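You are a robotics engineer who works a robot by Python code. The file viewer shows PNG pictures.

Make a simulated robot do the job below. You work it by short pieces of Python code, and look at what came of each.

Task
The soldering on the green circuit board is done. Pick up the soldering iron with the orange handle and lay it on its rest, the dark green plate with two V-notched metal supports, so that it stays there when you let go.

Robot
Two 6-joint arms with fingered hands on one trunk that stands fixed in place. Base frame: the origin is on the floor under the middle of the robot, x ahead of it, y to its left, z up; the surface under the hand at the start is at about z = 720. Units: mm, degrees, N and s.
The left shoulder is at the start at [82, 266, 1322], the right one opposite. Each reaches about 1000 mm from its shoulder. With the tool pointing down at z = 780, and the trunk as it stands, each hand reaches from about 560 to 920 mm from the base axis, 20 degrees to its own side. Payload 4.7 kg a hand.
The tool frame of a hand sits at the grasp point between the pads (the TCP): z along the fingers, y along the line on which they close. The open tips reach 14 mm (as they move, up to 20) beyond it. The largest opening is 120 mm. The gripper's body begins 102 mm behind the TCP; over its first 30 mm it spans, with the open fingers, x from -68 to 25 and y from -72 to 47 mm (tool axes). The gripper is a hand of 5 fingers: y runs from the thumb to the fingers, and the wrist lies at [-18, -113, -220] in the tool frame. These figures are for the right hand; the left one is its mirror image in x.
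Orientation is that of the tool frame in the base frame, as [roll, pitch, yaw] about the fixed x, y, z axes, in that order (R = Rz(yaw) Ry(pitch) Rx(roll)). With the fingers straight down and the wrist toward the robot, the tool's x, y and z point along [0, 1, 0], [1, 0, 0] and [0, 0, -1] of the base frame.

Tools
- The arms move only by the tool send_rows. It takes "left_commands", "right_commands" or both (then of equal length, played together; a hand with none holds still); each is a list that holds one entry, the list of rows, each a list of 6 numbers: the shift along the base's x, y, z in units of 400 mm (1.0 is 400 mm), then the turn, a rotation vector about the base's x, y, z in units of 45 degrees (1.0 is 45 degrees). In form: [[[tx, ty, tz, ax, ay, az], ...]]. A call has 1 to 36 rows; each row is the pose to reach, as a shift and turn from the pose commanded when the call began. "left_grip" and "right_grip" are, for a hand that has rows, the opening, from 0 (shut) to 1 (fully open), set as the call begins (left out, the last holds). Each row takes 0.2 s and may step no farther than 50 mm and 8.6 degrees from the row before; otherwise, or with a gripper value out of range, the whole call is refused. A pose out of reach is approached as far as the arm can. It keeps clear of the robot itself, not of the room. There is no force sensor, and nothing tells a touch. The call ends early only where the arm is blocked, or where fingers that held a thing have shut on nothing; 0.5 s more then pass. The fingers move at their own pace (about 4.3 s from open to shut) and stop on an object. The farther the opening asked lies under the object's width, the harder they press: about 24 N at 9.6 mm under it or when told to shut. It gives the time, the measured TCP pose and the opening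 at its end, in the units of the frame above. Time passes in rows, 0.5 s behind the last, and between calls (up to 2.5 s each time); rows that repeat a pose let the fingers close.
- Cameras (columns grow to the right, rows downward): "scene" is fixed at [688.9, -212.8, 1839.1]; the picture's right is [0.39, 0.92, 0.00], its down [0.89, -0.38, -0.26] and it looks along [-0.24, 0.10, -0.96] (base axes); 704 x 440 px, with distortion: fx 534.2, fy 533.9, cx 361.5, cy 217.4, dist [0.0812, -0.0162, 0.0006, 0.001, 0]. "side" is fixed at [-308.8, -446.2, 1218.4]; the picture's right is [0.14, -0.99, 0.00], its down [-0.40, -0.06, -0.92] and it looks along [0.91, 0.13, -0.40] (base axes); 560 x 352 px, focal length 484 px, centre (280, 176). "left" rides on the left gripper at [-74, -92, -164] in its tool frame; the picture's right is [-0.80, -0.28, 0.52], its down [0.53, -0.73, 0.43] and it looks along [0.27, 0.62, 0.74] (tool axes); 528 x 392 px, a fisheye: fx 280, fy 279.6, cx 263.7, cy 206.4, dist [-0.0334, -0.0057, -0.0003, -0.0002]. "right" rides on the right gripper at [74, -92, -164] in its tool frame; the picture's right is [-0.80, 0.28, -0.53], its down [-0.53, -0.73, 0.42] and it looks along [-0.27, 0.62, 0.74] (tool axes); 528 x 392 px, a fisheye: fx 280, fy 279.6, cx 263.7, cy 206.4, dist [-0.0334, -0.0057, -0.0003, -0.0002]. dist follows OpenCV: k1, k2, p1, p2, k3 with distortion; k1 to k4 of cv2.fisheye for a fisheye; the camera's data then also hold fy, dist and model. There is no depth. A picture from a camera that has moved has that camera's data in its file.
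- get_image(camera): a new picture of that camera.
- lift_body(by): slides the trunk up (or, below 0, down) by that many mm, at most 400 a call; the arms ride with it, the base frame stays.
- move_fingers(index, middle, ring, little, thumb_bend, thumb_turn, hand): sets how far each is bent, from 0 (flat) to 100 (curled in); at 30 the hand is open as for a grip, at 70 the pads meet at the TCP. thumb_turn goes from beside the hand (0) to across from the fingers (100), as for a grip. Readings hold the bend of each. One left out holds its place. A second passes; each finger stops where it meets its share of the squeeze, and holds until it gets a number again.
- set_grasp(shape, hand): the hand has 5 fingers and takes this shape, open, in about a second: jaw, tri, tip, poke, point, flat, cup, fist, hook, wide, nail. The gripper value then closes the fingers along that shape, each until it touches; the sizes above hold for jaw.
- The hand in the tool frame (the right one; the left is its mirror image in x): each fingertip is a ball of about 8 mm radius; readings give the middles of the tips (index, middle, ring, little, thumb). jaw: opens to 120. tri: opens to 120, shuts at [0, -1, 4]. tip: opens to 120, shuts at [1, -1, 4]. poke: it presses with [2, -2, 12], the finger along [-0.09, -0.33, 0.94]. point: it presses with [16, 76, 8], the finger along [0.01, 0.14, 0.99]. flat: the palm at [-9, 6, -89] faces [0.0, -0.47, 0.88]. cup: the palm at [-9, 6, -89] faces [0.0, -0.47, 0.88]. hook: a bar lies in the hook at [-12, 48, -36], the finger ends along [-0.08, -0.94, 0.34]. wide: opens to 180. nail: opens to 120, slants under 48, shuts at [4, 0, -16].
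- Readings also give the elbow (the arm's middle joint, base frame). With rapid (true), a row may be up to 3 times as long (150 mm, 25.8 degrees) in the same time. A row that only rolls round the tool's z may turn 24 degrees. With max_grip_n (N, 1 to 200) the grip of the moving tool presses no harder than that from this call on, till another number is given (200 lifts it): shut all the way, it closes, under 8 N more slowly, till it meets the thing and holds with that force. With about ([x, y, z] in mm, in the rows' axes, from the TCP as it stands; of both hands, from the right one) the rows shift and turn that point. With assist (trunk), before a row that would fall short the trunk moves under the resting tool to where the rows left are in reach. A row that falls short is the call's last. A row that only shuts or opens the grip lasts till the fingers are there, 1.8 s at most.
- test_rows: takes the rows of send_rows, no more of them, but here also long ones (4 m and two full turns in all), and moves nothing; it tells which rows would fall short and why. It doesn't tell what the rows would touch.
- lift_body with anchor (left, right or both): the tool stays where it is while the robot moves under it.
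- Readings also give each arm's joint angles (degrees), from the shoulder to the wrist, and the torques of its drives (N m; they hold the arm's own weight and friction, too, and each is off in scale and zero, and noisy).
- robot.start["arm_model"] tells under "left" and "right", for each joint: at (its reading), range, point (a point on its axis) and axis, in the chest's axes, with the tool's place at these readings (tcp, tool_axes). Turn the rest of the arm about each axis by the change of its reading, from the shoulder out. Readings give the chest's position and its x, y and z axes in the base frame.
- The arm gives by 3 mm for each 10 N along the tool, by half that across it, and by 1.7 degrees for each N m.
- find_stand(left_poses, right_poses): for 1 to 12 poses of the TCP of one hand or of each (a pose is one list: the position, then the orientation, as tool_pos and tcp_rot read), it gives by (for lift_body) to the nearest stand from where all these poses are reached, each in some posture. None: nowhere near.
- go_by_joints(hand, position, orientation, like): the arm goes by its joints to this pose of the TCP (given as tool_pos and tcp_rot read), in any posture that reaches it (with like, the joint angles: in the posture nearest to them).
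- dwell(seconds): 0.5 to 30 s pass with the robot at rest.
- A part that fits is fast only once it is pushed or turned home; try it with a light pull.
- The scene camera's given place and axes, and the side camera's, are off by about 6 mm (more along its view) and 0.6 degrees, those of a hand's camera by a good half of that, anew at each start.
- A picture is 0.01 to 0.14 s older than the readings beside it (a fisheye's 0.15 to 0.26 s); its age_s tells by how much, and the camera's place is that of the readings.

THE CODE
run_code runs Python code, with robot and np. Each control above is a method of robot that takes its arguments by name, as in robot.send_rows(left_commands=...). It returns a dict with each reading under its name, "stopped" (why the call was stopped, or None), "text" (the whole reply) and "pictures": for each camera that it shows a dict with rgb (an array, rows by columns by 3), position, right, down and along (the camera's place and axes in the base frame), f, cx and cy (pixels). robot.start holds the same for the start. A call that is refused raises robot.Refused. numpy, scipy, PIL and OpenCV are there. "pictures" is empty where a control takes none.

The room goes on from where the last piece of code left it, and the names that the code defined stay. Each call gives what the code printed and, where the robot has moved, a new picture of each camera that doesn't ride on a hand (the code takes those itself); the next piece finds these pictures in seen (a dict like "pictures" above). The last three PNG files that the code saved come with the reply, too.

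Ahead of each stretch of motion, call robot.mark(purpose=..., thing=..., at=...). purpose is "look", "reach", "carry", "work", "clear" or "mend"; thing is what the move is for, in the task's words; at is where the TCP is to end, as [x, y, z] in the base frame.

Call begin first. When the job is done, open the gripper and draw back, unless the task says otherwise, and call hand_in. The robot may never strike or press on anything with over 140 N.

Request:
begin()

```text
The code runs in /workdir/runs/start0.
time: 0.0
left_tool_pos: [729.0, 265.9, 934.9]
left_tcp_rot: [-179.8, -0.1, 89.9]
left_finger_gap: 119.8
left_shape: jaw
left_bend: [30.0, 30.0, 30.0, 30.0, 30.0, 97.0]
left_fingertips: [[-6.9, 68.4, 4.3], [11.9, 67.8, 4.9], [32.9, 69.3, 0.4], [51.2, 67.6, -22.5], [0.5, -69.0, 3.0]]
left_joint angles: [32.3, 13.0, 0.0, 96.3, 9.4, -90.4, 10.2]
left_joint torques: [25.28, 5.87, -0.62, 10.08, -0.37, 1.54, 0.0]
left_elbow: [333.5, 338.2, 985.9]
right_tool_pos: [401.8, -515.9, 993.3]
right_tcp_rot: [-179.9, -0.1, 90.0]
right_finger_gap: 119.5
right_shape: jaw
right_bend: [30.0, 30.0, 30.0, 30.0, 30.0, 97.0]
right_fingertips: [[6.8, 69.0, 3.8], [-13.1, 68.2, 4.2], [-32.4, 69.0, -0.2], [-51.4, 67.8, -22.8], [-0.3, -68.8, 3.4]]
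right_joint angles: [-35.5, 103.5, 0.0, 133.9, 30.1, -34.6, 75.1]
right_joint torques: [9.63, 15.4, 1.34, 4.33, -1.04, 0.25, 0.09]
right_elbow: [67.5, -686.2, 1407.8]
trunk travel left (down, up): [-795.0, 145.0]
chest position: [4.1, -2.1, 1318.4]
chest axes: [[1.0, 0.0002, -0.0032], [-0.0002, 1.0, 0.0015], [0.0032, -0.0015, 1.0]]
at 0 s; pictures: scene, side
```

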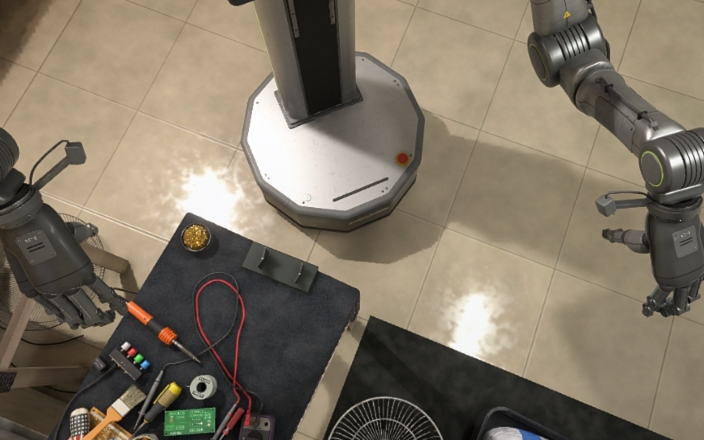

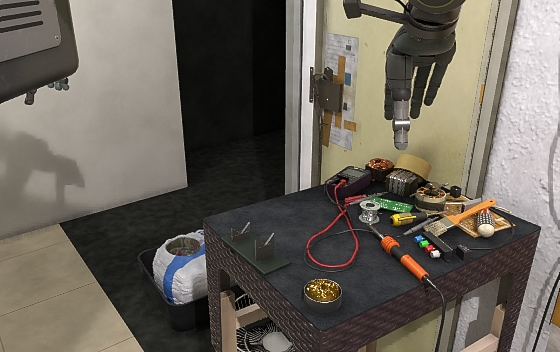

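```python
from PIL import Image
import cv2
print(robot.start.keys())
P=robot.start['pictures']
for k,v in P.items():
    print(k,{a:b for a,b in v.items() if a!='rgb'})
def crop(pic,box,s,name):
    im=Image.fromarray(pic['rgb']).crop(box); im=im.resize((int(im.width*s),int(im.height*s)),Image.BICUBIC); im.save(name)
crop(P['scene'],(60,200,380,440),4,'a.png')
crop(P['side'],(190,140,560,352),3.5,'b.png')
r=robot.get_image(camera='right')
print(r['text'])
pr=r['pictures']['right']
print({a:b for a,b in pr.items() if a!='rgb'})
crop(pr,(0,0,528,392),2,'c.png')
print(robot.start['arm_model'])
```

```text
dict_keys(['stopped', 'text', 'time', 'left_tool_pos', 'left_tcp_rot', 'left_finger_gap', 'left_shape', 'left_bend', 'left_fingertips', 'left_joint angles', 'left_joint torques', 'left_elbow', 'right_tool_pos', 'right_tcp_rot', 'right_finger_gap', 'right_shape', 'right_bend', 'right_fingertips', 'right_joint angles', 'right_joint torques', 'right_elbow', 'trunk travel left (down, up)', 'chest position', 'chest axes', 'pictures', 'arm_model'])
scene {'position': array([ 688.9, -212.8, 1839.1]), 'right': array([0.3921, 0.9199, 0.    ]), 'down': array([ 0.8876, -0.3783, -0.2628]), 'along': array([-0.2418,  0.103 , -0.9648]), 'f': 534.2, 'cx': 361.5, 'cy': 217.4, 'fy': 533.9, 'dist': array([ 0.0812, -0.0162,  0.0006,  0.001 ,  0.    ]), 'model': 'radial', 'age_s': 0.022}
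right {'position': array([ 309.3, -441.3, 1157.2]), 'right': array([ 0.2797, -0.8043,  0.5243]), 'down': array([-0.7331, -0.5316, -0.4244]), 'along': array([ 0.62  , -0.2656, -0.7383]), 'f': 280.0, 'cx': 263.7, 'cy': 206.4, 'fy': 279.6, 'dist': array([-0.0334, -0.0057, -0.0003, -0.0002]), 'model': 'fisheye', 'age_s': 0.174}
left {'position': array([ 637.7,  191.9, 1098.7]), 'right': array([-0.2778, -0.8039, -0.526 ]), 'down': array([-0.7339,  0.5309, -0.4237]), 'along': array([ 0.6199,  0.2684, -0.7374]), 'f': 280.0, 'cx': 263.7, 'cy': 206.4, 'fy': 279.6, 'dist': array([-0.0334, -0.0057, -0.0003, -0.0002]), 'model': 'fisheye', 'age_s': 0.234}
side {'position': array([-308.8, -446.2, 1218.4]), 'right': array([ 0.142 , -0.9899,  0.    ]), 'down': array([-0.3978, -0.0571, -0.9157]), 'along': array([ 0.9064,  0.1301, -0.4019]), 'f': 483.6, 'cx': 280.0, 'cy': 176.0, 'age_s': 0.053}
taken
{'position': array([ 309.3, -441.3, 1157.2]), 'right': array([ 0.2797, -0.8043,  0.5243]), 'down': array([-0.7331, -0.5316, -0.4244]), 'along': array([ 0.62  , -0.2656, -0.7383]), 'f': 280.0, 'cx': 263.7, 'cy': 206.4, 'fy': 279.6, 'dist': array([-0.0334, -0.0057, -0.0003, -0.0002]), 'model': 'fisheye', 'age_s': 0.174}
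{'left': {'at': [32.34, 12.96, 0.0, 96.34, 9.45, -90.37, 10.21], 'range': [[-66.0, 170.0], [-23.0, 147.0], [0.0, 0.0], [2.0, 144.0], [-164.0, 164.0], [-115.0, 115.0], [-172.0, 172.0]], 'point': [[65.8, 193.2, 0.3], [77.8, 267.8, 3.5], [146.4, 290.5, -102.2], [333.9, 338.4, -332.2], [435.5, 325.2, -294.2], [608.2, 286.2, -160.7], [641.5, 286.1, -204.5]], 'axis': [[0.0009, -0.9558, -0.2941], [0.8433, -0.1573, 0.5139], [0.0, 0.0, 0.0], [-0.0387, -0.9715, -0.2339], [-0.7789, 0.1759, -0.6019], [-0.1409, -0.9844, -0.1054], [-0.6061, 0.0015, 0.7954]], 'slides': [False, False, False, False, False, False, False], 'tcp': [722.8, 267.9, -380.4], 'tool_axes': [[-0.0001, 1.0, -0.002], [1.0, 0.0001, 0.0053], [0.0053, -0.002, -1.0]]}, 'right': {'at': [-35.47, 103.47, 0.0, 133.94, 30.13, -34.61, 75.14], 'range': [[-66.0, 170.0], [-23.0, 147.0], [0.0, 0.0], [2.0, 144.0], [-164.0, 164.0], [-115.0, 115.0], [-172.0, 172.0]], 'point': [[65.8, -189.3, 0.8], [52.8, -263.6, 4.9], [47.9, -387.7, 36.3], [62.9, -682.8, 91.9], [144.4, -652.0, 26.0], [280.6, -530.5, -99.8], [314.0, -530.6, -143.6]], 'axis': [[-0.0009, -0.9549, 0.2969], [-0.8162, 0.1723, 0.5515], [0.0, 0.0, 0.0], [0.5765, 0.1793, 0.7972], [0.6144, 0.548, -0.5676], [0.769, -0.255, 0.5862], [0.6059, -0.0014, -0.7955]], 'slides': [False, False, False, False, False, False, False], 'tcp': [395.2, -513.1, -319.6], 'tool_axes': [[-0.0003, 1.0, -0.002], [1.0, 0.0003, 0.0051], [0.0051, -0.002, -1.0]]}}
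at 0 s; pictures: a.png, b.png, c.png
```

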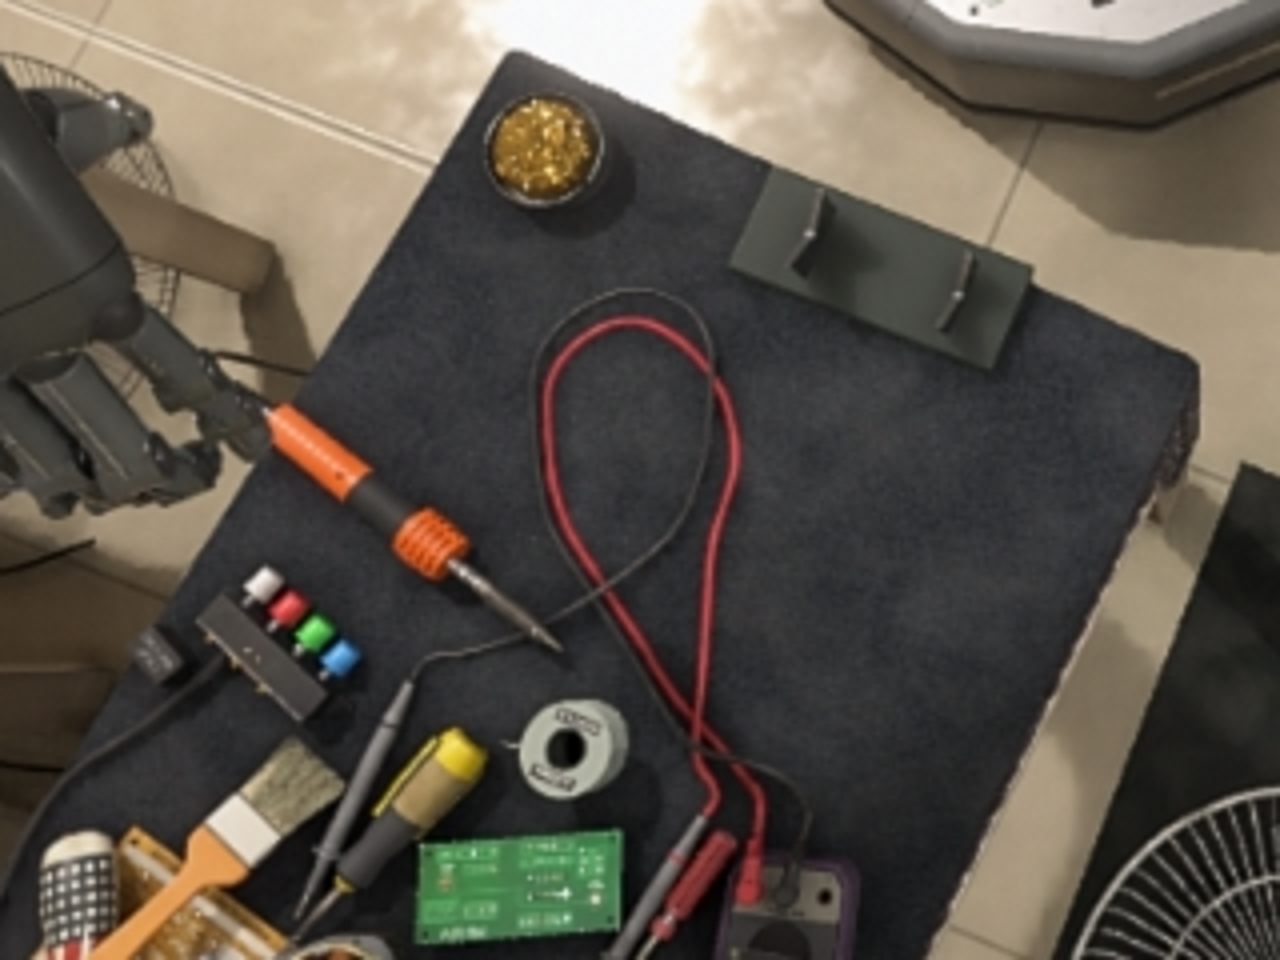

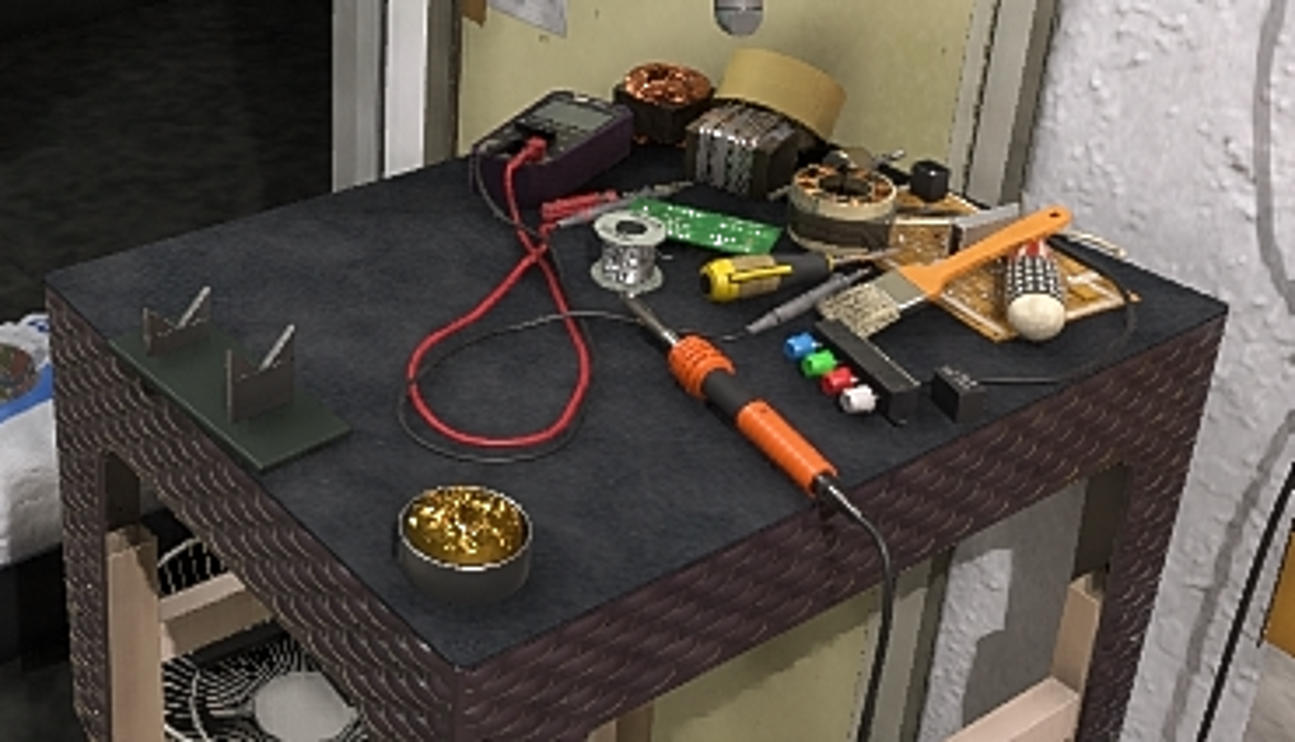

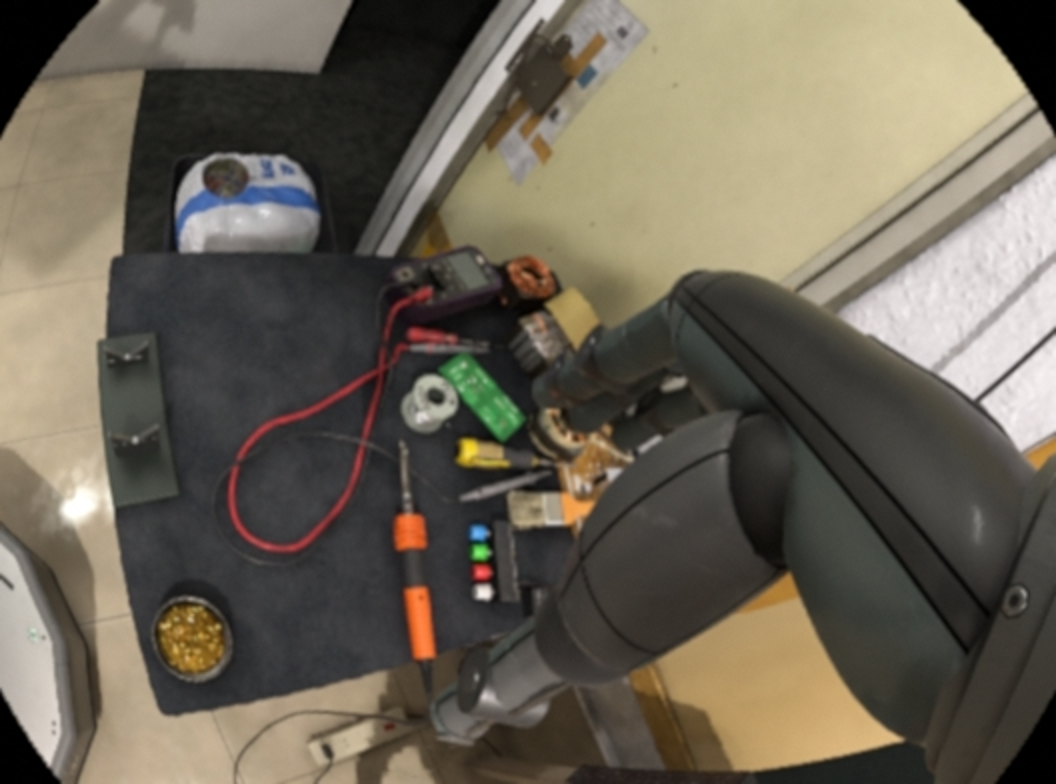

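```python
from scipy.spatial.transform import Rotation as Rot
from scipy.optimize import least_squares
from PIL import ImageDraw
def KD(p):
    K=np.array([[p['f'],0,p['cx']],[0,p.get('fy',p['f']),p['cy']],[0,0,1.]])
    return K,np.array(p.get('dist',np.zeros(5)),float)
def Rc(p): return np.array([p['right'],p['down'],p['along']])
def ray(p,uv):
    K,D=KD(p); a=np.array(uv,float).reshape(1,1,2)
    n=cv2.fisheye.undistortPoints(a,K,D) if p.get('model')=='fisheye' else cv2.undistortPoints(a,K,D)
    d=Rc(p).T@np.array([*n.ravel(),1.]); return np.array(p['position']),d/np.linalg.norm(d)
def proj(p,X):
    K,D=KD(p); X=np.atleast_2d(np.array(X,float)); c=(X-p['position'])@Rc(p).T
    if p.get('model')=='fisheye': u,_=cv2.fisheye.projectPoints(c.reshape(-1,1,3),np.zeros(3),np.zeros(3),K,D)
    else: u,_=cv2.projectPoints(c.reshape(-1,1,3),np.zeros(3),np.zeros(3),K,D)
    return u.reshape(-1,2)
def onz(p,uv,z):
    o,d=ray(p,uv); return o+d*(z-o[2])/d[2]
def tri(obs):
    A=np.zeros((3,3));b=np.zeros(3)
    for p,uv in obs:
        o,d=ray(p,uv); M=np.eye(3)-np.outer(d,d); A+=M;b+=M@o
    X=np.linalg.solve(A,b)
    return X.round(1),[ (proj(p,X)[0]-uv).round(1) for p,uv in obs]
def gcrop(pic,box,s,name=None,step=10,gamma=0.75,pts=None):
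    a=(255*(pic['rgb']/255.)**gamma).astype(np.uint8)
    im=Image.fromarray(a).crop(box); im=im.resize((int(im.width*s),int(im.height*s)),Image.BICUBIC)
    d=ImageDraw.Draw(im)
    for u in range((box[0]//step+1)*step,box[2],step):
        x=(u+.5-box[0])*s; d.line([(x,0),(x,8)],fill='cyan'); d.text((x+2,8),str(u),fill='cyan')
        for v in range((box[1]//step+1)*step,box[3],step):
            y=(v+.5-box[1])*s; d.ellipse([x-1,y-1,x+1,y+1],fill='cyan')
    for v in range((box[1]//step+1)*step,box[3],step):
        y=(v+.5-box[1])*s; d.line([(0,y),(8,y)],fill='cyan'); d.text((10,y-5),str(v),fill='cyan')
    if pts is not None:
        for u,v in proj(pic,pts):
            x=(u+.5-box[0])*s;y=(v+.5-box[1])*s; d.ellipse([x-2,y-2,x+2,y+2],fill='magenta')
    if name: im.save(name)
    return im
S0=P['scene'];D0=P['side'];R0=pr
gcrop(S0,(235,232,330,302),12,'a.png')
gcrop(D0,(212,210,302,282),12,'b.png')
gcrop(R0,(30,155,120,265),9,'c.png')
```

```text
at 0 s; pictures: a.png, b.png, c.png
```

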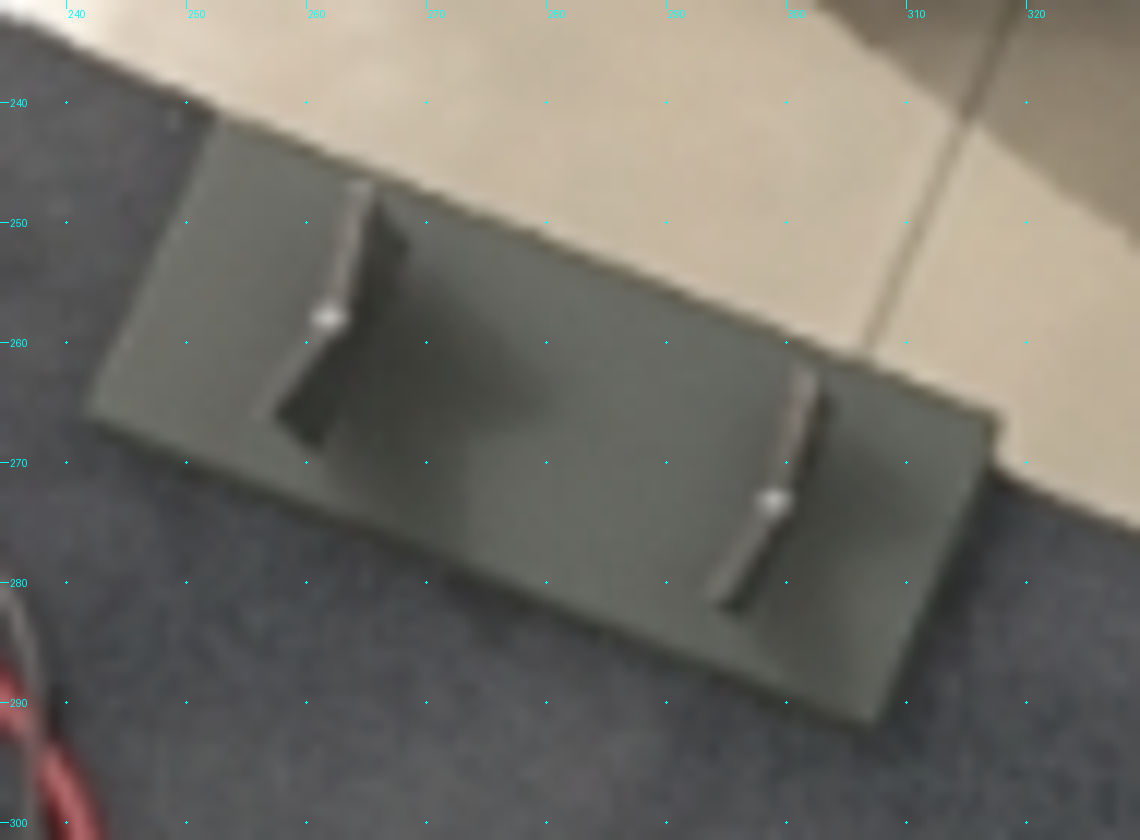

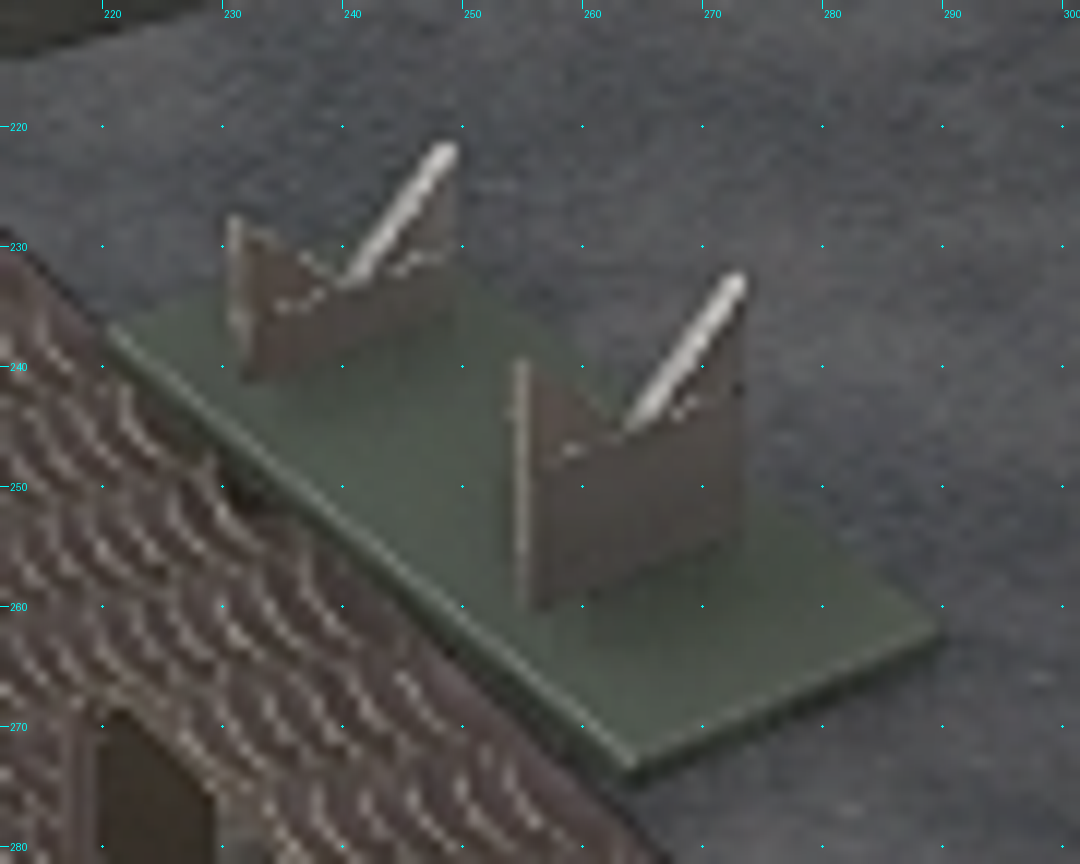

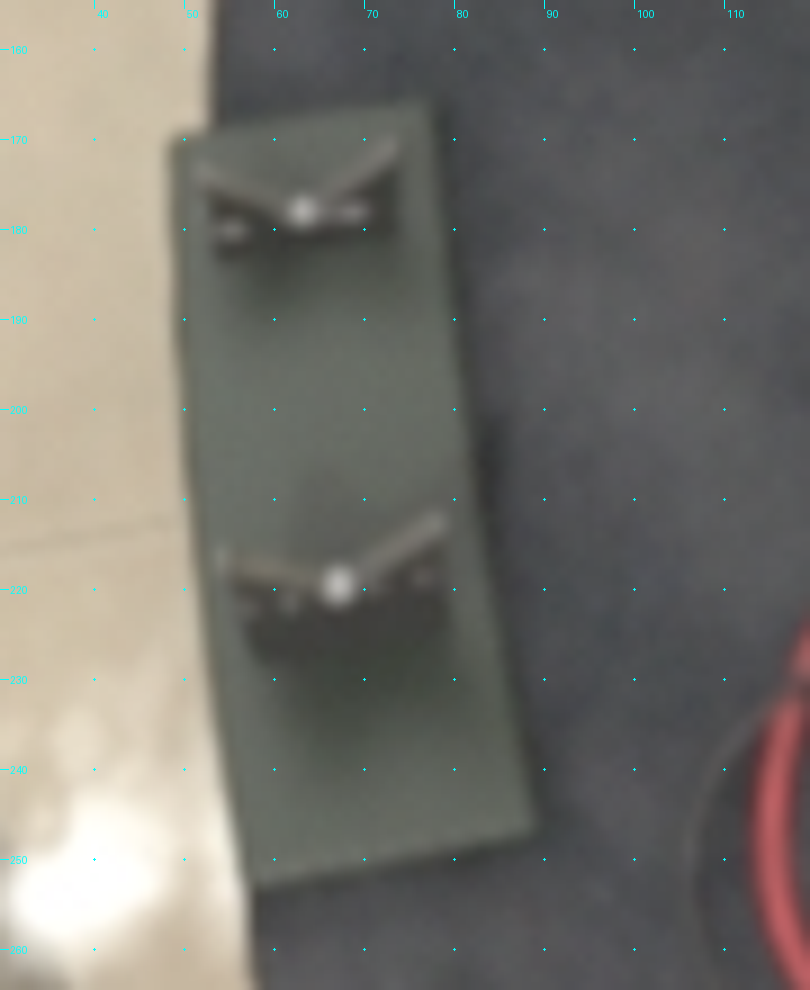

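```python
gcrop(S0,(105,280,215,375),10,'a.png')
gcrop(D0,(355,210,455,305),10,'b.png')
gcrop(R0,(170,210,260,365),7,'c.png')
```

```text
at 0 s; pictures: a.png, b.png, c.png
```

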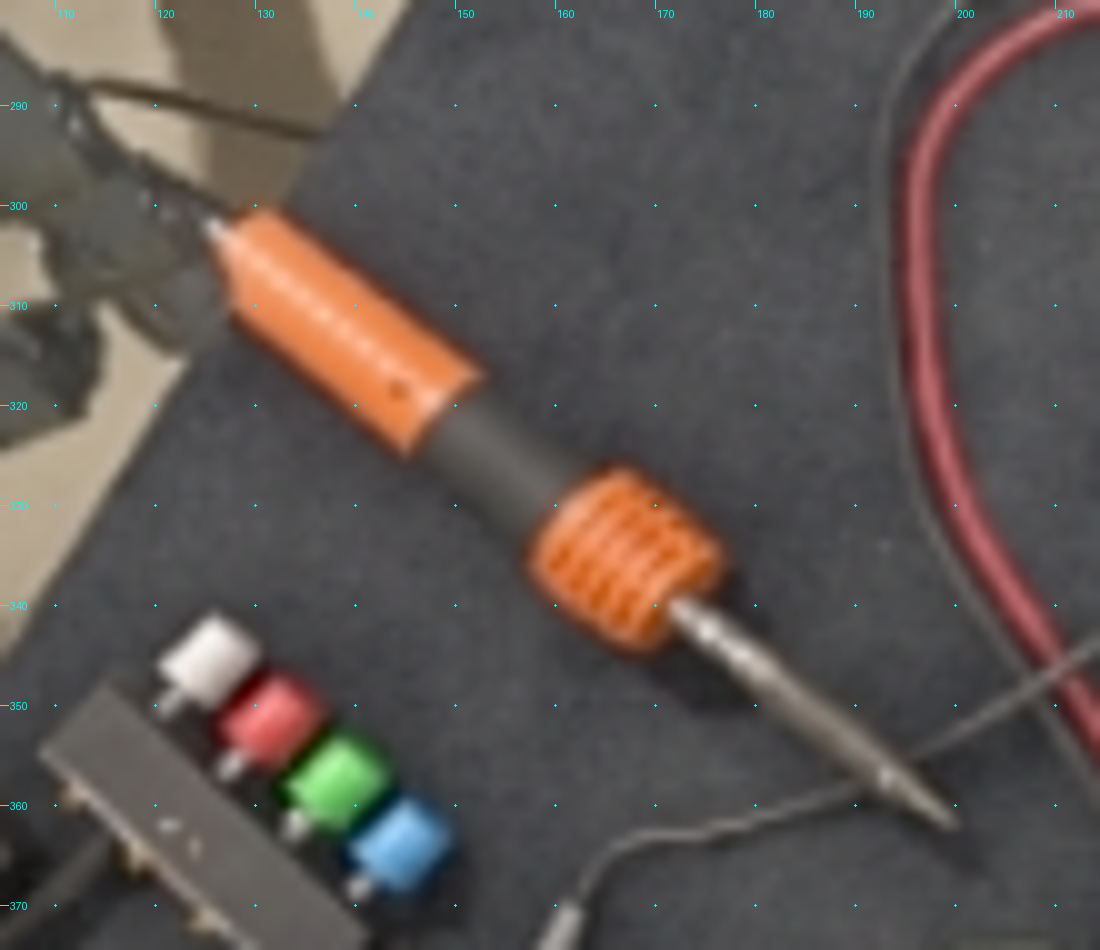

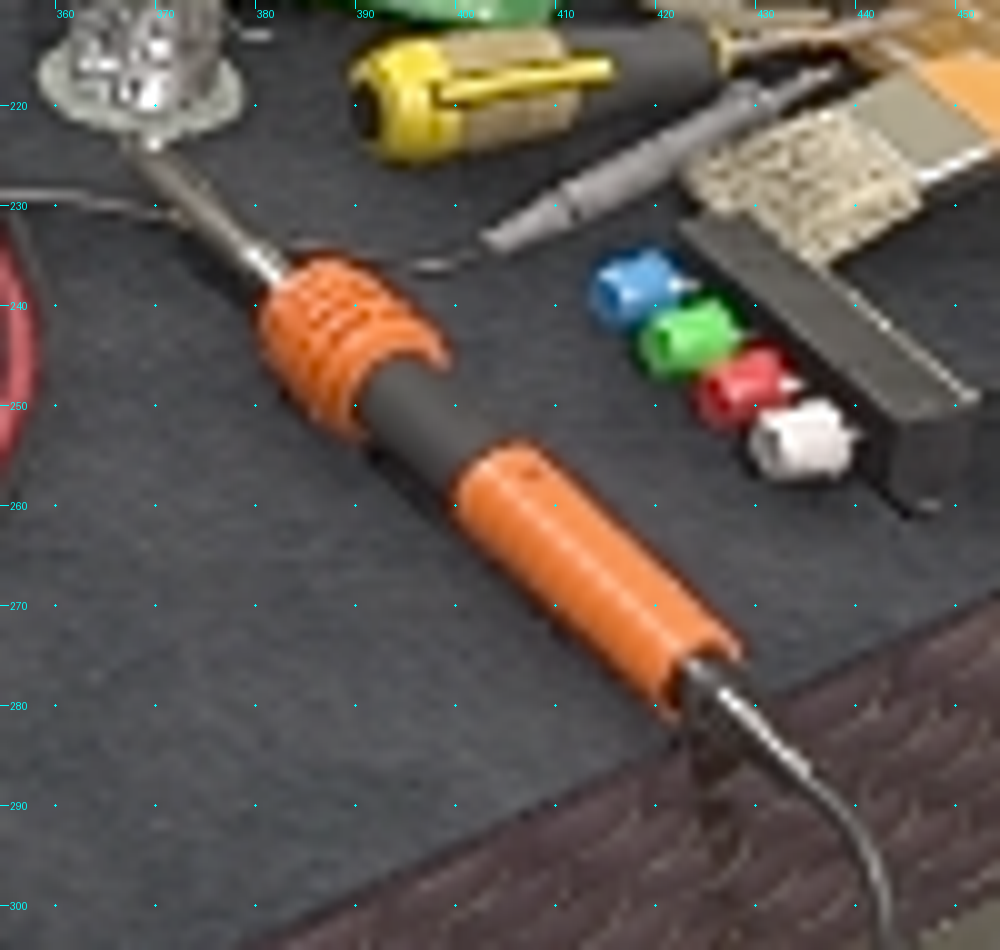

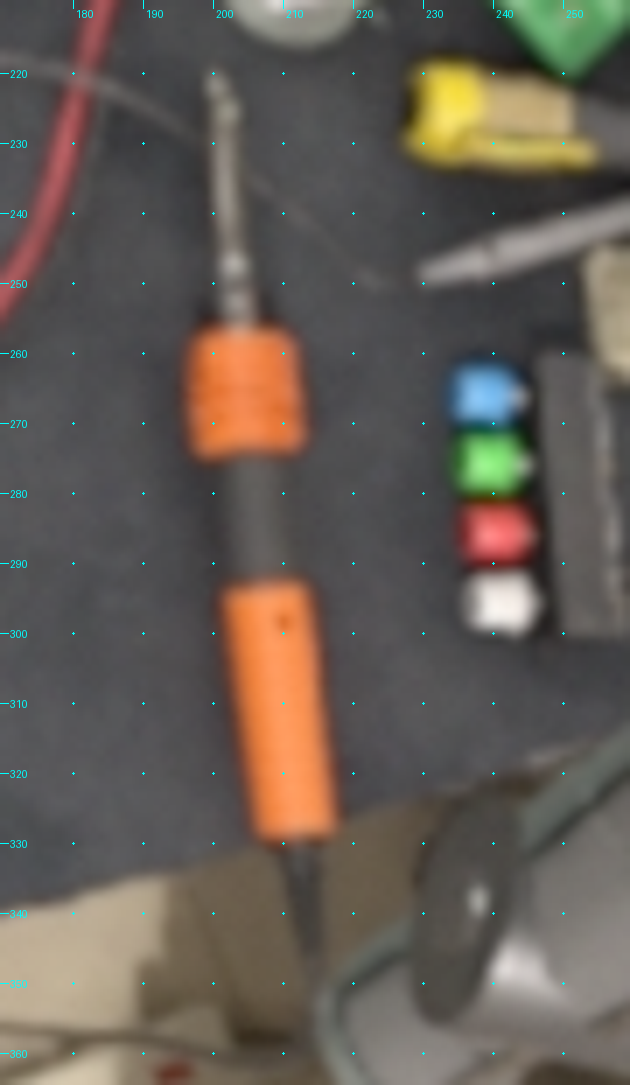

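```python
F={
'c_nearR':[(252.7,240.8),(264.3,273.7),(57.0,253.3)],
'c_farR':[(241.5,266.0),(290.2,261.7),(89.5,247)],
'c_farL':[(307.3,292),None,(77.5,165.3)],
'c_nearL':[(318,266.3),(220.2,236.8),(48,169.3)],
'V1':[(261.9,257.9),(264,245.3),(67.1,219.5)],
'V2':[(298.9,273.1),(240.3,233.2),(63.1,177.9)],
'V1n':[(264.7,246.7),(254.9,239.6),(54,216.4)],
'V1f':[(256.3,265.7),(273,232.4),(78.7,212.2)],
'V2n':[(301.7,262.3),(231,227.7),(51.7,173.2)],
'V2f':[(294.2,281.3),(248.9,221.6),(73.6,170.6)],
'dot':[(144.4,318.3),(407.7,256.6),(210,298.3)],
'tip':[(200.3,362.2),(366.5,221.5),(200.3,219)],
'rear':[(129,304.5),(424.6,278),(211.8,329.3)],
'hfront':[(149,321),(404.8,258.8),(207.4,293)],
'collar':[(167,335.5),(389.6,244),(204.6,265.6)],
'white':[(125.4,345.7),(434.4,253.6),(241,295.5)],
'red':[(131.6,351.3),(428.6,248.4),(240,285.7)],
'green':[(138.2,357.6),(423.3,243.2),(239.3,275.7)],
'blue':[(144.5,364),(418.2,238.3),(238.6,266)],
}
for k,v in F.items():
    obs=[(p,np.array(u)) for p,u in zip([S0,D0,R0],v) if u is not None]
    print(k,*tri(obs))
```

```text
c_nearR [ 369.6 -322.5  736. ] [array([ 1.6, -0.7]), array([ 0.4, -1.1]), array([1.3, 2. ])]
c_farR [ 410.2 -361.8  736.3] [array([ 1.6, -1.1]), array([ 0.3, -0.6]), array([1.8, 1.3])]
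c_farL [ 513.5 -257.6  737.4] [array([ 0.7, -1.3]), array([1.6, 0.1])]
c_nearL [ 472.9 -217.7  737.3] [array([ 0.7, -1.1]), array([ 0. , -0.3]), array([1.3, 0.5])]
V1 [ 417.2 -314.3  762.1] [array([ 1.8, -1.2]), array([ 0.5, -0.9]), array([1.7, 1.6])]
V2 [ 472.9 -258.1  748.9] [array([ 1.1, -1.2]), array([ 0.2, -0.4]), array([1.4, 0.7])]
V1n [ 403.1 -300.4  781.1] [array([ 1.4, -0.8]), array([ 0.2, -0.9]), array([1.3, 1.7])]
V1f [ 432.  -328.3  780.6] [array([ 1.7, -1.4]), array([ 0.5, -0.7]), array([1.9, 1.2])]
V2n [ 458.9 -244.4  768. ] [array([ 1. , -0.9]), array([ 0.4, -0.5]), array([1. , 0.9])]
V2f [ 487.7 -272.   766.5] [array([ 1. , -1.5]), array([ 0.1, -0.2]), array([1.8, 0.3])]
dot [ 437.5 -566.8  747.4] [array([ 3.9, -1.5]), array([ 0.5, -0.2]), array([3.9, 1.5])]
tip [ 558.9 -496.3  743.4] [array([ 2.2, -2.1]), array([-0.4,  0.7]), array([3.8, 0.1])]
rear [ 395.4 -592.   734. ] [array([ 3.5, -1.4]), array([0.6, 0.1]), array([3.6, 1. ])]
hfront [ 445.  -562.8  738.4] [array([ 4.1, -1.2]), array([ 0.1, -0.6]), array([3.9, 2.5])]
collar [ 485.6 -538.7  741.3] [array([ 3.5, -1.7]), array([ 0.2, -0.2]), array([3.7, 1.4])]
white [ 471.5 -618.9  736.1] [array([ 4.2, -1.6]), array([0.7, 0.1]), array([3.6, 1.1])]
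red [ 486.7 -610.6  737. ] [array([ 4.1, -1.6]), array([0.7, 0. ]), array([3.6, 1.1])]
green [ 503.2 -602.8  737.2] [array([ 3.8, -1.7]), array([0.5, 0.1]), array([3.6, 0.9])]
blue [ 519.4 -595.1  737.3] [array([ 3.7, -1.8]), array([0.4, 0.2]), array([3.6, 0.8])]
at 0 s; pictures: none, as the robot has not moved
```

```python
gcrop(R0,(60,290,330,392),5,'a.png',step=20)
gcrop(S0,(0,180,200,440),4.5,'b.png',step=20)
gcrop(D0,(180,0,560,352),3.2,'c.png',step=20,pts=None)
```

```text
at 0 s; pictures: a.png, b.png, c.png
```

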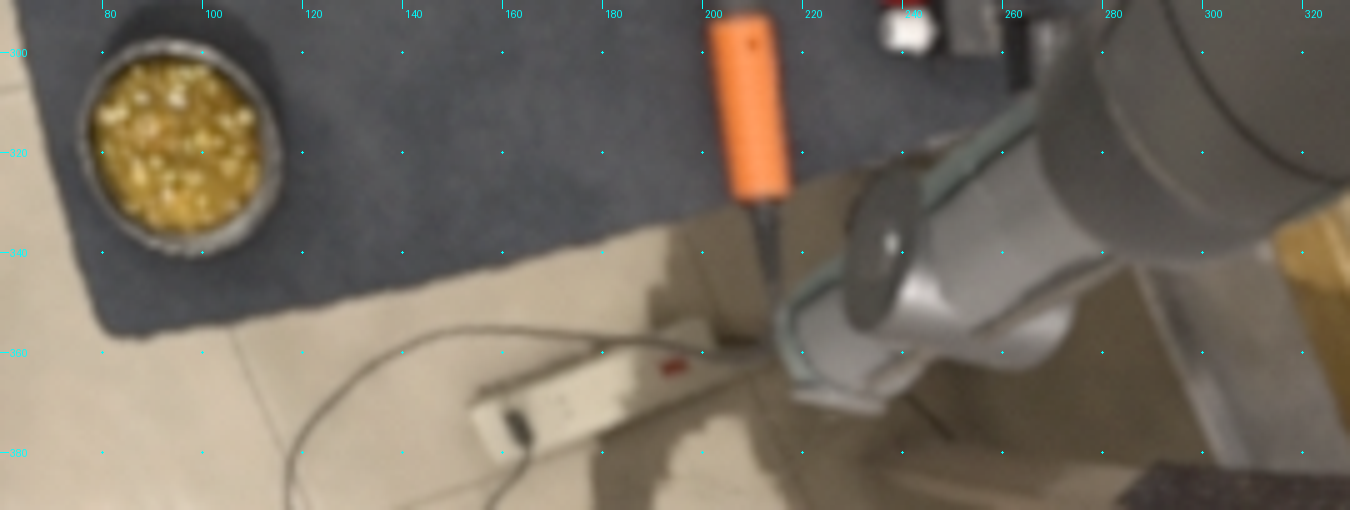

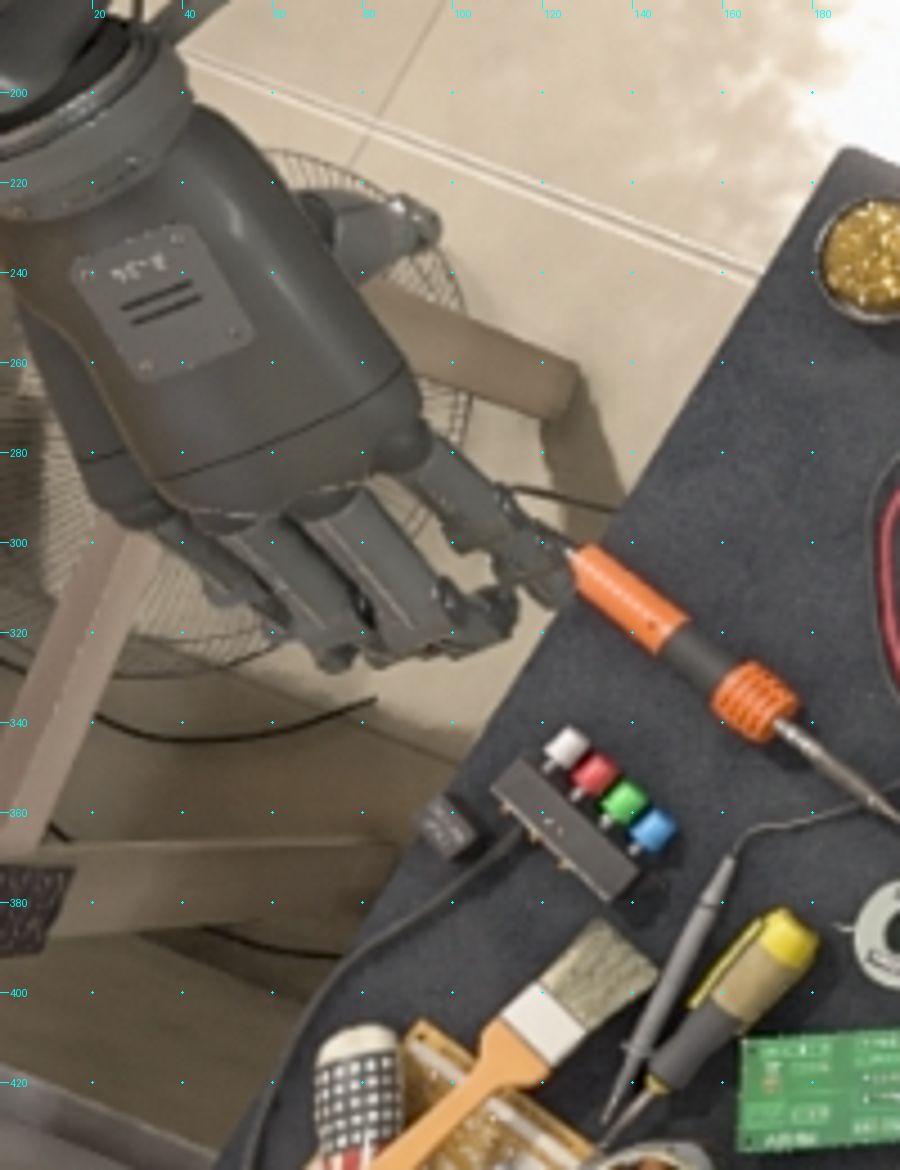

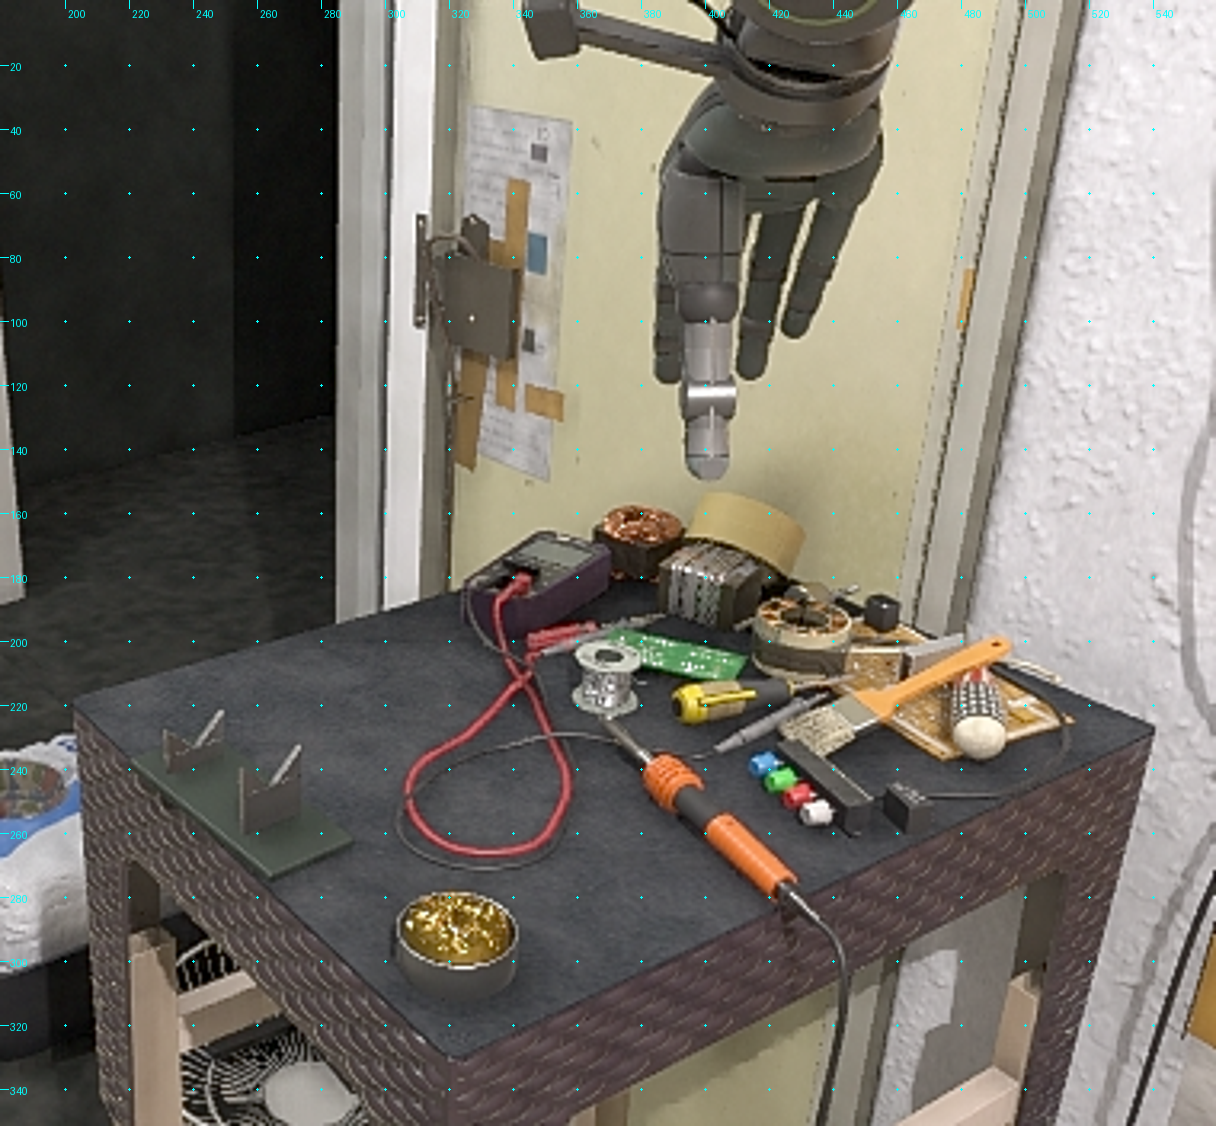

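```python
st=robot.start
def TR(s,h='right'):
    return np.array(s[h+'_tool_pos'],float),Rot.from_euler('xyz',s[h+'_tcp_rot'],degrees=True).as_matrix()
def tips(s,h='right'):
    p,R=TR(s,h); return p+np.array(s[h+'_fingertips'])@R.T
tr=tips(st);tl=tips(st,'left')
print(proj(S0,tr),proj(D0,tr),proj(S0,tl),proj(R0,tr))
gcrop(D0,(370,80,450,160),10,'a.png',pts=tr)
gcrop(S0,(45,210,140,340),8,'b.png',pts=tr)
gcrop(S0,(590,215,704,330),8,'c.png',pts=tl)
```

```text
[[130.88526415 308.7833965 ]
 [118.08710392 313.57511492]
 [104.39996755 318.98098721]
 [ 84.19672872 322.36125444]
 [101.41978026 231.14633374]] [[385.81368833 116.76258617]
 [398.26501614 117.66357656]
 [410.66133812 115.41644332]
 [424.5111137  102.43866567]
 [396.76683833 145.29754916]] [[651.80330052 312.84749964]
 [661.66892677 308.14329854]
 [675.20954648 303.8317323 ]
 [693.16022174 297.01835087]
 [612.34231477 235.76119815]] [[277.22954521 193.55847646]
 [294.4569539  206.64265937]
 [313.92100405 215.29273783]
 [346.06709373 217.15112779]
 [230.92227276 353.45143319]]
at 0 s; pictures: a.png, b.png, c.png
```

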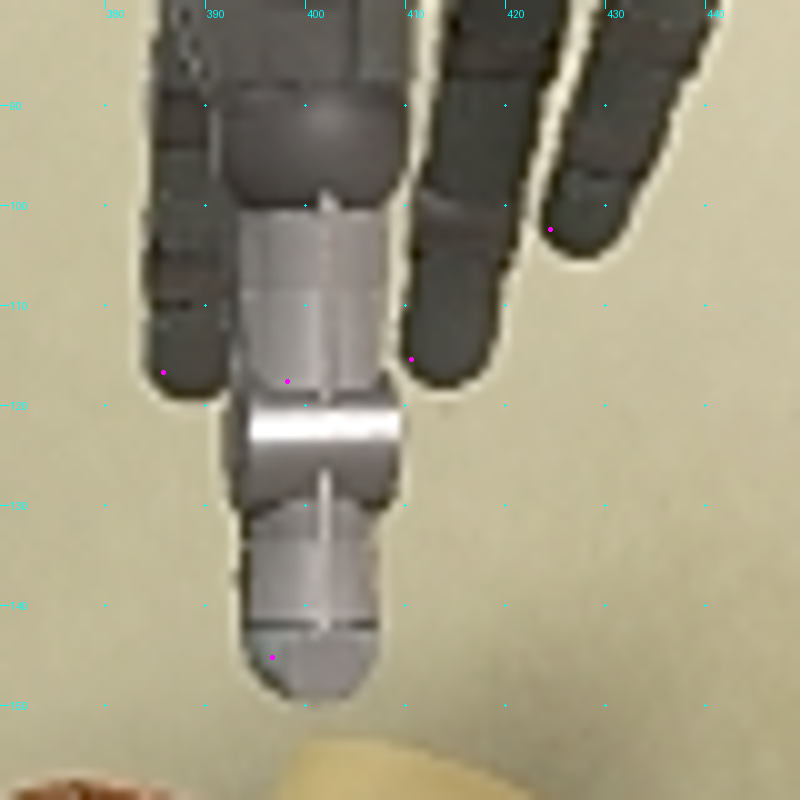

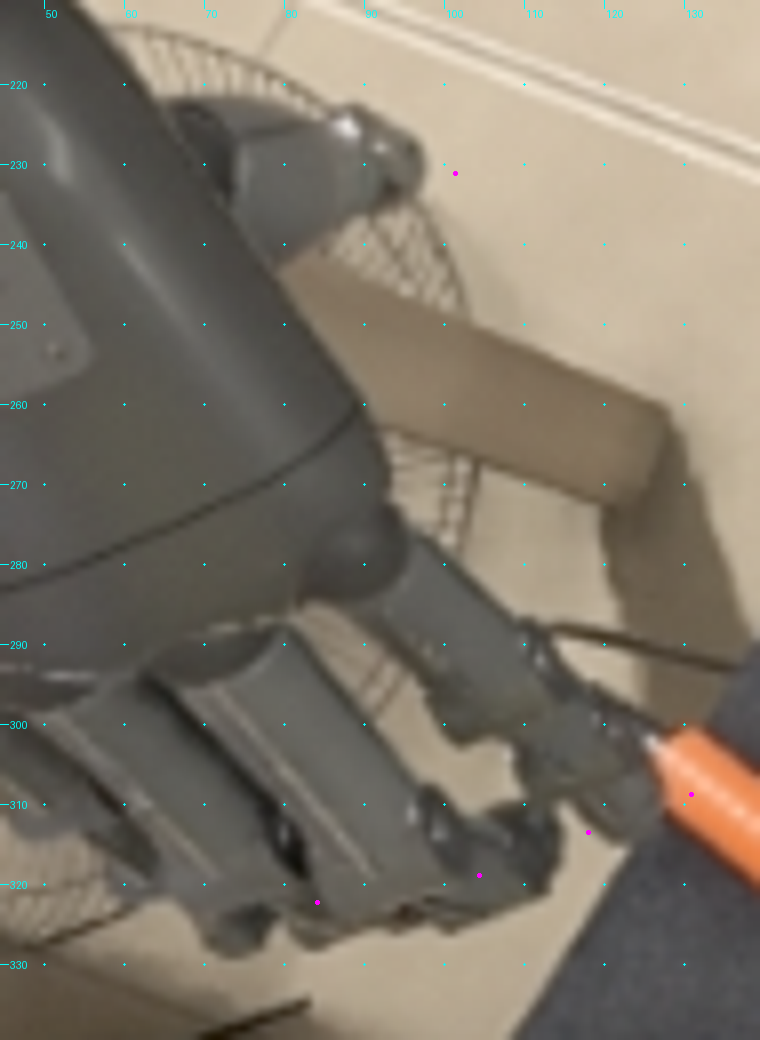

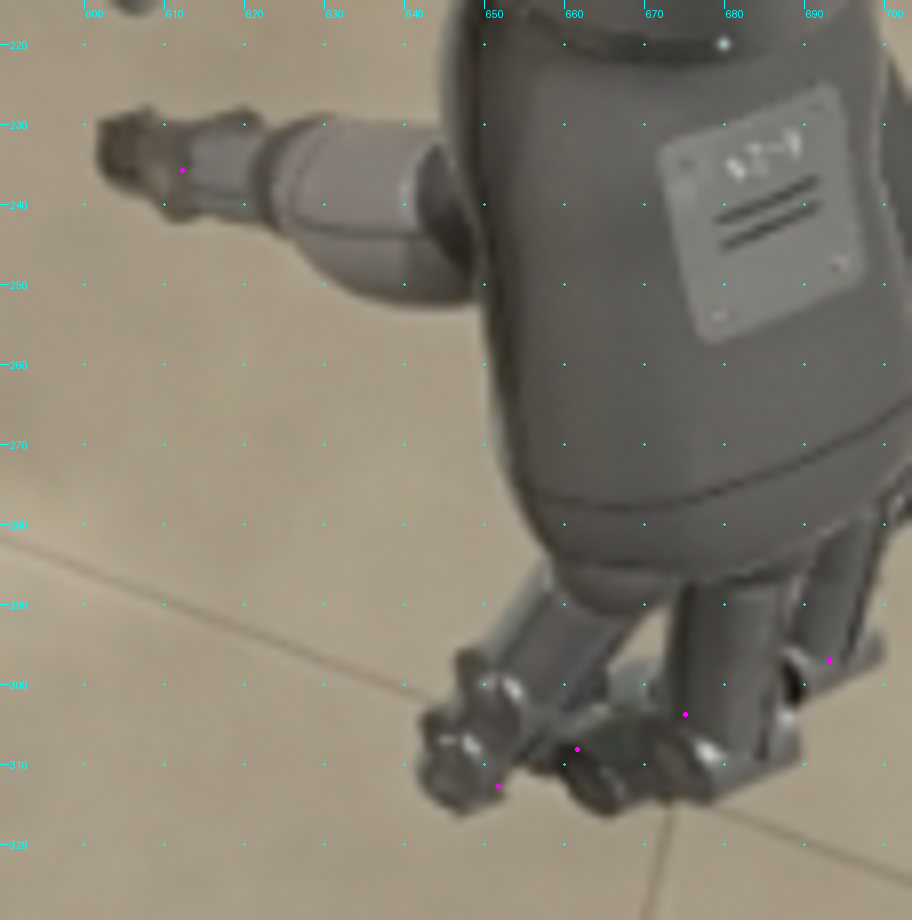

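```python
def adj(p,x):
    q=dict(p); R=Rc(p); 
    q['position']=np.array(p['position'])+R.T@x[:3]
    R2=Rot.from_rotvec(np.radians(x[3:6])).as_matrix()@R
    q['right'],q['down'],q['along']=R2
    return q
F['cup']=[(196.0,237.3),(322.3,290.3),(95.5,319)]
F['spool']=[(201.3,386.8),(369.3,204.6),(218.3,197.5)]
known=[(1,tr[0],(388.3,114.9)),(1,tr[2],(413.8,114)),(1,tr[3],(427.8,101.2)),(1,tr[4],(400.5,143.5)),
(0,tr[0],(122.7,310.3)),(0,tr[4],(92.5,230.5)),(0,tr[1],(109.5,315)),(0,tl[4],(606.3,233.8)),(0,tl[0],(646.7,311))]
names=list(F)
X0=np.array([tri([(p,np.array(u)) for p,u in zip([S0,D0,R0],F[k]) if u is not None])[0] for k in names])
def res(x):
    cams=[adj(p,x[6*i:6*i+6]) for i,p in enumerate([S0,D0,R0])]
    X=x[18:].reshape(-1,3); r=[]
    for k,Xi in zip(names,X):
        for c,u in zip(cams,F[k]):
            if u is not None: r+=list((proj(c,Xi)[0]-u)/0.5)
    for i,Xi,u in known: r+=list((proj(cams[i],Xi)[0]-u)/0.9)
    r+=list(x[:6]/[4,4,8,.5,.5,.5])+list(x[6:12]/[4,4,8,.5,.5,.5])+list(x[12:18]/[2.5,2.5,4,.3,.3,.3])
    r+=list((X[:4,2]-X[:4,2].mean())/0.3)
    return np.array(r)
sol=least_squares(res,np.r_[np.zeros(18),X0.ravel()],loss='soft_l1')
print(sol.x[:18].reshape(3,6).round(2),sol.cost)
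cS,cD,cR=sol.x[:18].reshape(3,6)
cams=[adj(S0,cS),adj(D0,cD),adj(R0,cR)]
W=dict(zip(names,sol.x[18:].reshape(-1,3)))
for k in names: print(k,W[k].round(1),[ (proj(c,W[k])[0]-u).round(1).tolist() for c,u in zip(cams,F[k]) if u is not None])
```

```text
[[ 0.78  0.69  5.78  0.05 -0.56 -0.2 ]
 [-3.79 -0.51 -3.01  0.28  0.11  0.13]
 [ 0.38 -0.4  -0.74 -0.09 -0.09 -0.02]] 14.543703022499425
c_nearR [ 372.9 -315.7  726.4] [[-0.3, 0.2], [-0.1, -0.4], [-0.3, 0.1]]
c_farR [ 413.8 -355.8  726.5] [[-0.4, 0.1], [-0.0, 0.2], [-0.2, -0.2]]
c_farL [ 518.6 -249.8  726.4] [[-0.0, 0.0], [-0.0, -0.0]]
c_nearL [ 478.  -209.3  726.5] [[0.0, 0.1], [-0.2, 0.3], [0.3, 0.0]]
V1 [ 421.2 -307.3  752.4] [[0.3, -0.1], [0.1, -0.1], [0.0, 0.2]]
V2 [ 477.7 -250.5  739.3] [[0.1, -0.1], [0.0, -0.0], [0.1, 0.0]]
V1n [ 407.1 -293.3  771.6] [[-0.1, 0.3], [-0.1, -0.1], [-0.1, 0.2]]
V1f [ 436.1 -321.7  771.4] [[0.1, -0.1], [0.2, 0.0], [-0.0, -0.1]]
V2n [ 463.5 -236.5  758.6] [[0.1, 0.1], [0.1, -0.1], [-0.2, 0.1]]
V2f [ 492.4 -264.8  757.3] [[-0.1, -0.3], [-0.0, 0.2], [0.2, -0.2]]
dot [ 440.1 -562.7  740.6] [[0.2, -0.0], [0.0, -0.0], [0.1, 0.1]]
tip [ 562.7 -491.8  735.8] [[-0.4, -0.2], [-0.5, 0.8], [0.4, -0.6]]
rear [ 397.5 -588.1  727.5] [[-0.7, -0.1], [-0.1, 0.1], [-0.1, -0.5]]
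hfront [ 447.2 -558.9  731.2] [[0.4, 0.2], [-0.2, -0.2], [0.2, 1.4]]
collar [ 488.7 -534.5  734.2] [[0.2, 0.0], [-0.1, -0.1], [0.1, 0.3]]
white [ 473.8 -614.9  730.2] [[0.1, 0.0], [0.1, -0.1], [-0.1, 0.1]]
red [ 489.1 -606.6  731. ] [[0.2, 0.0], [0.2, -0.1], [-0.1, 0.1]]
green [ 505.7 -598.7  731.2] [[0.0, 0.0], [0.1, -0.0], [-0.1, -0.0]]
blue [ 522.  -591.1  731.3] [[0.0, -0.1], [0.1, 0.1], [0.0, -0.1]]
cup [ 322.3 -418.8  739.7] [[-0.2, -0.2], [-0.1, 0.1], [0.1, -0.3]]
spool [ 608.8 -499.   753.3] [[-0.0, 0.1], [0.4, -0.1], [-0.5, -0.1]]
at 0 s; pictures: none, as the robot has not moved
```

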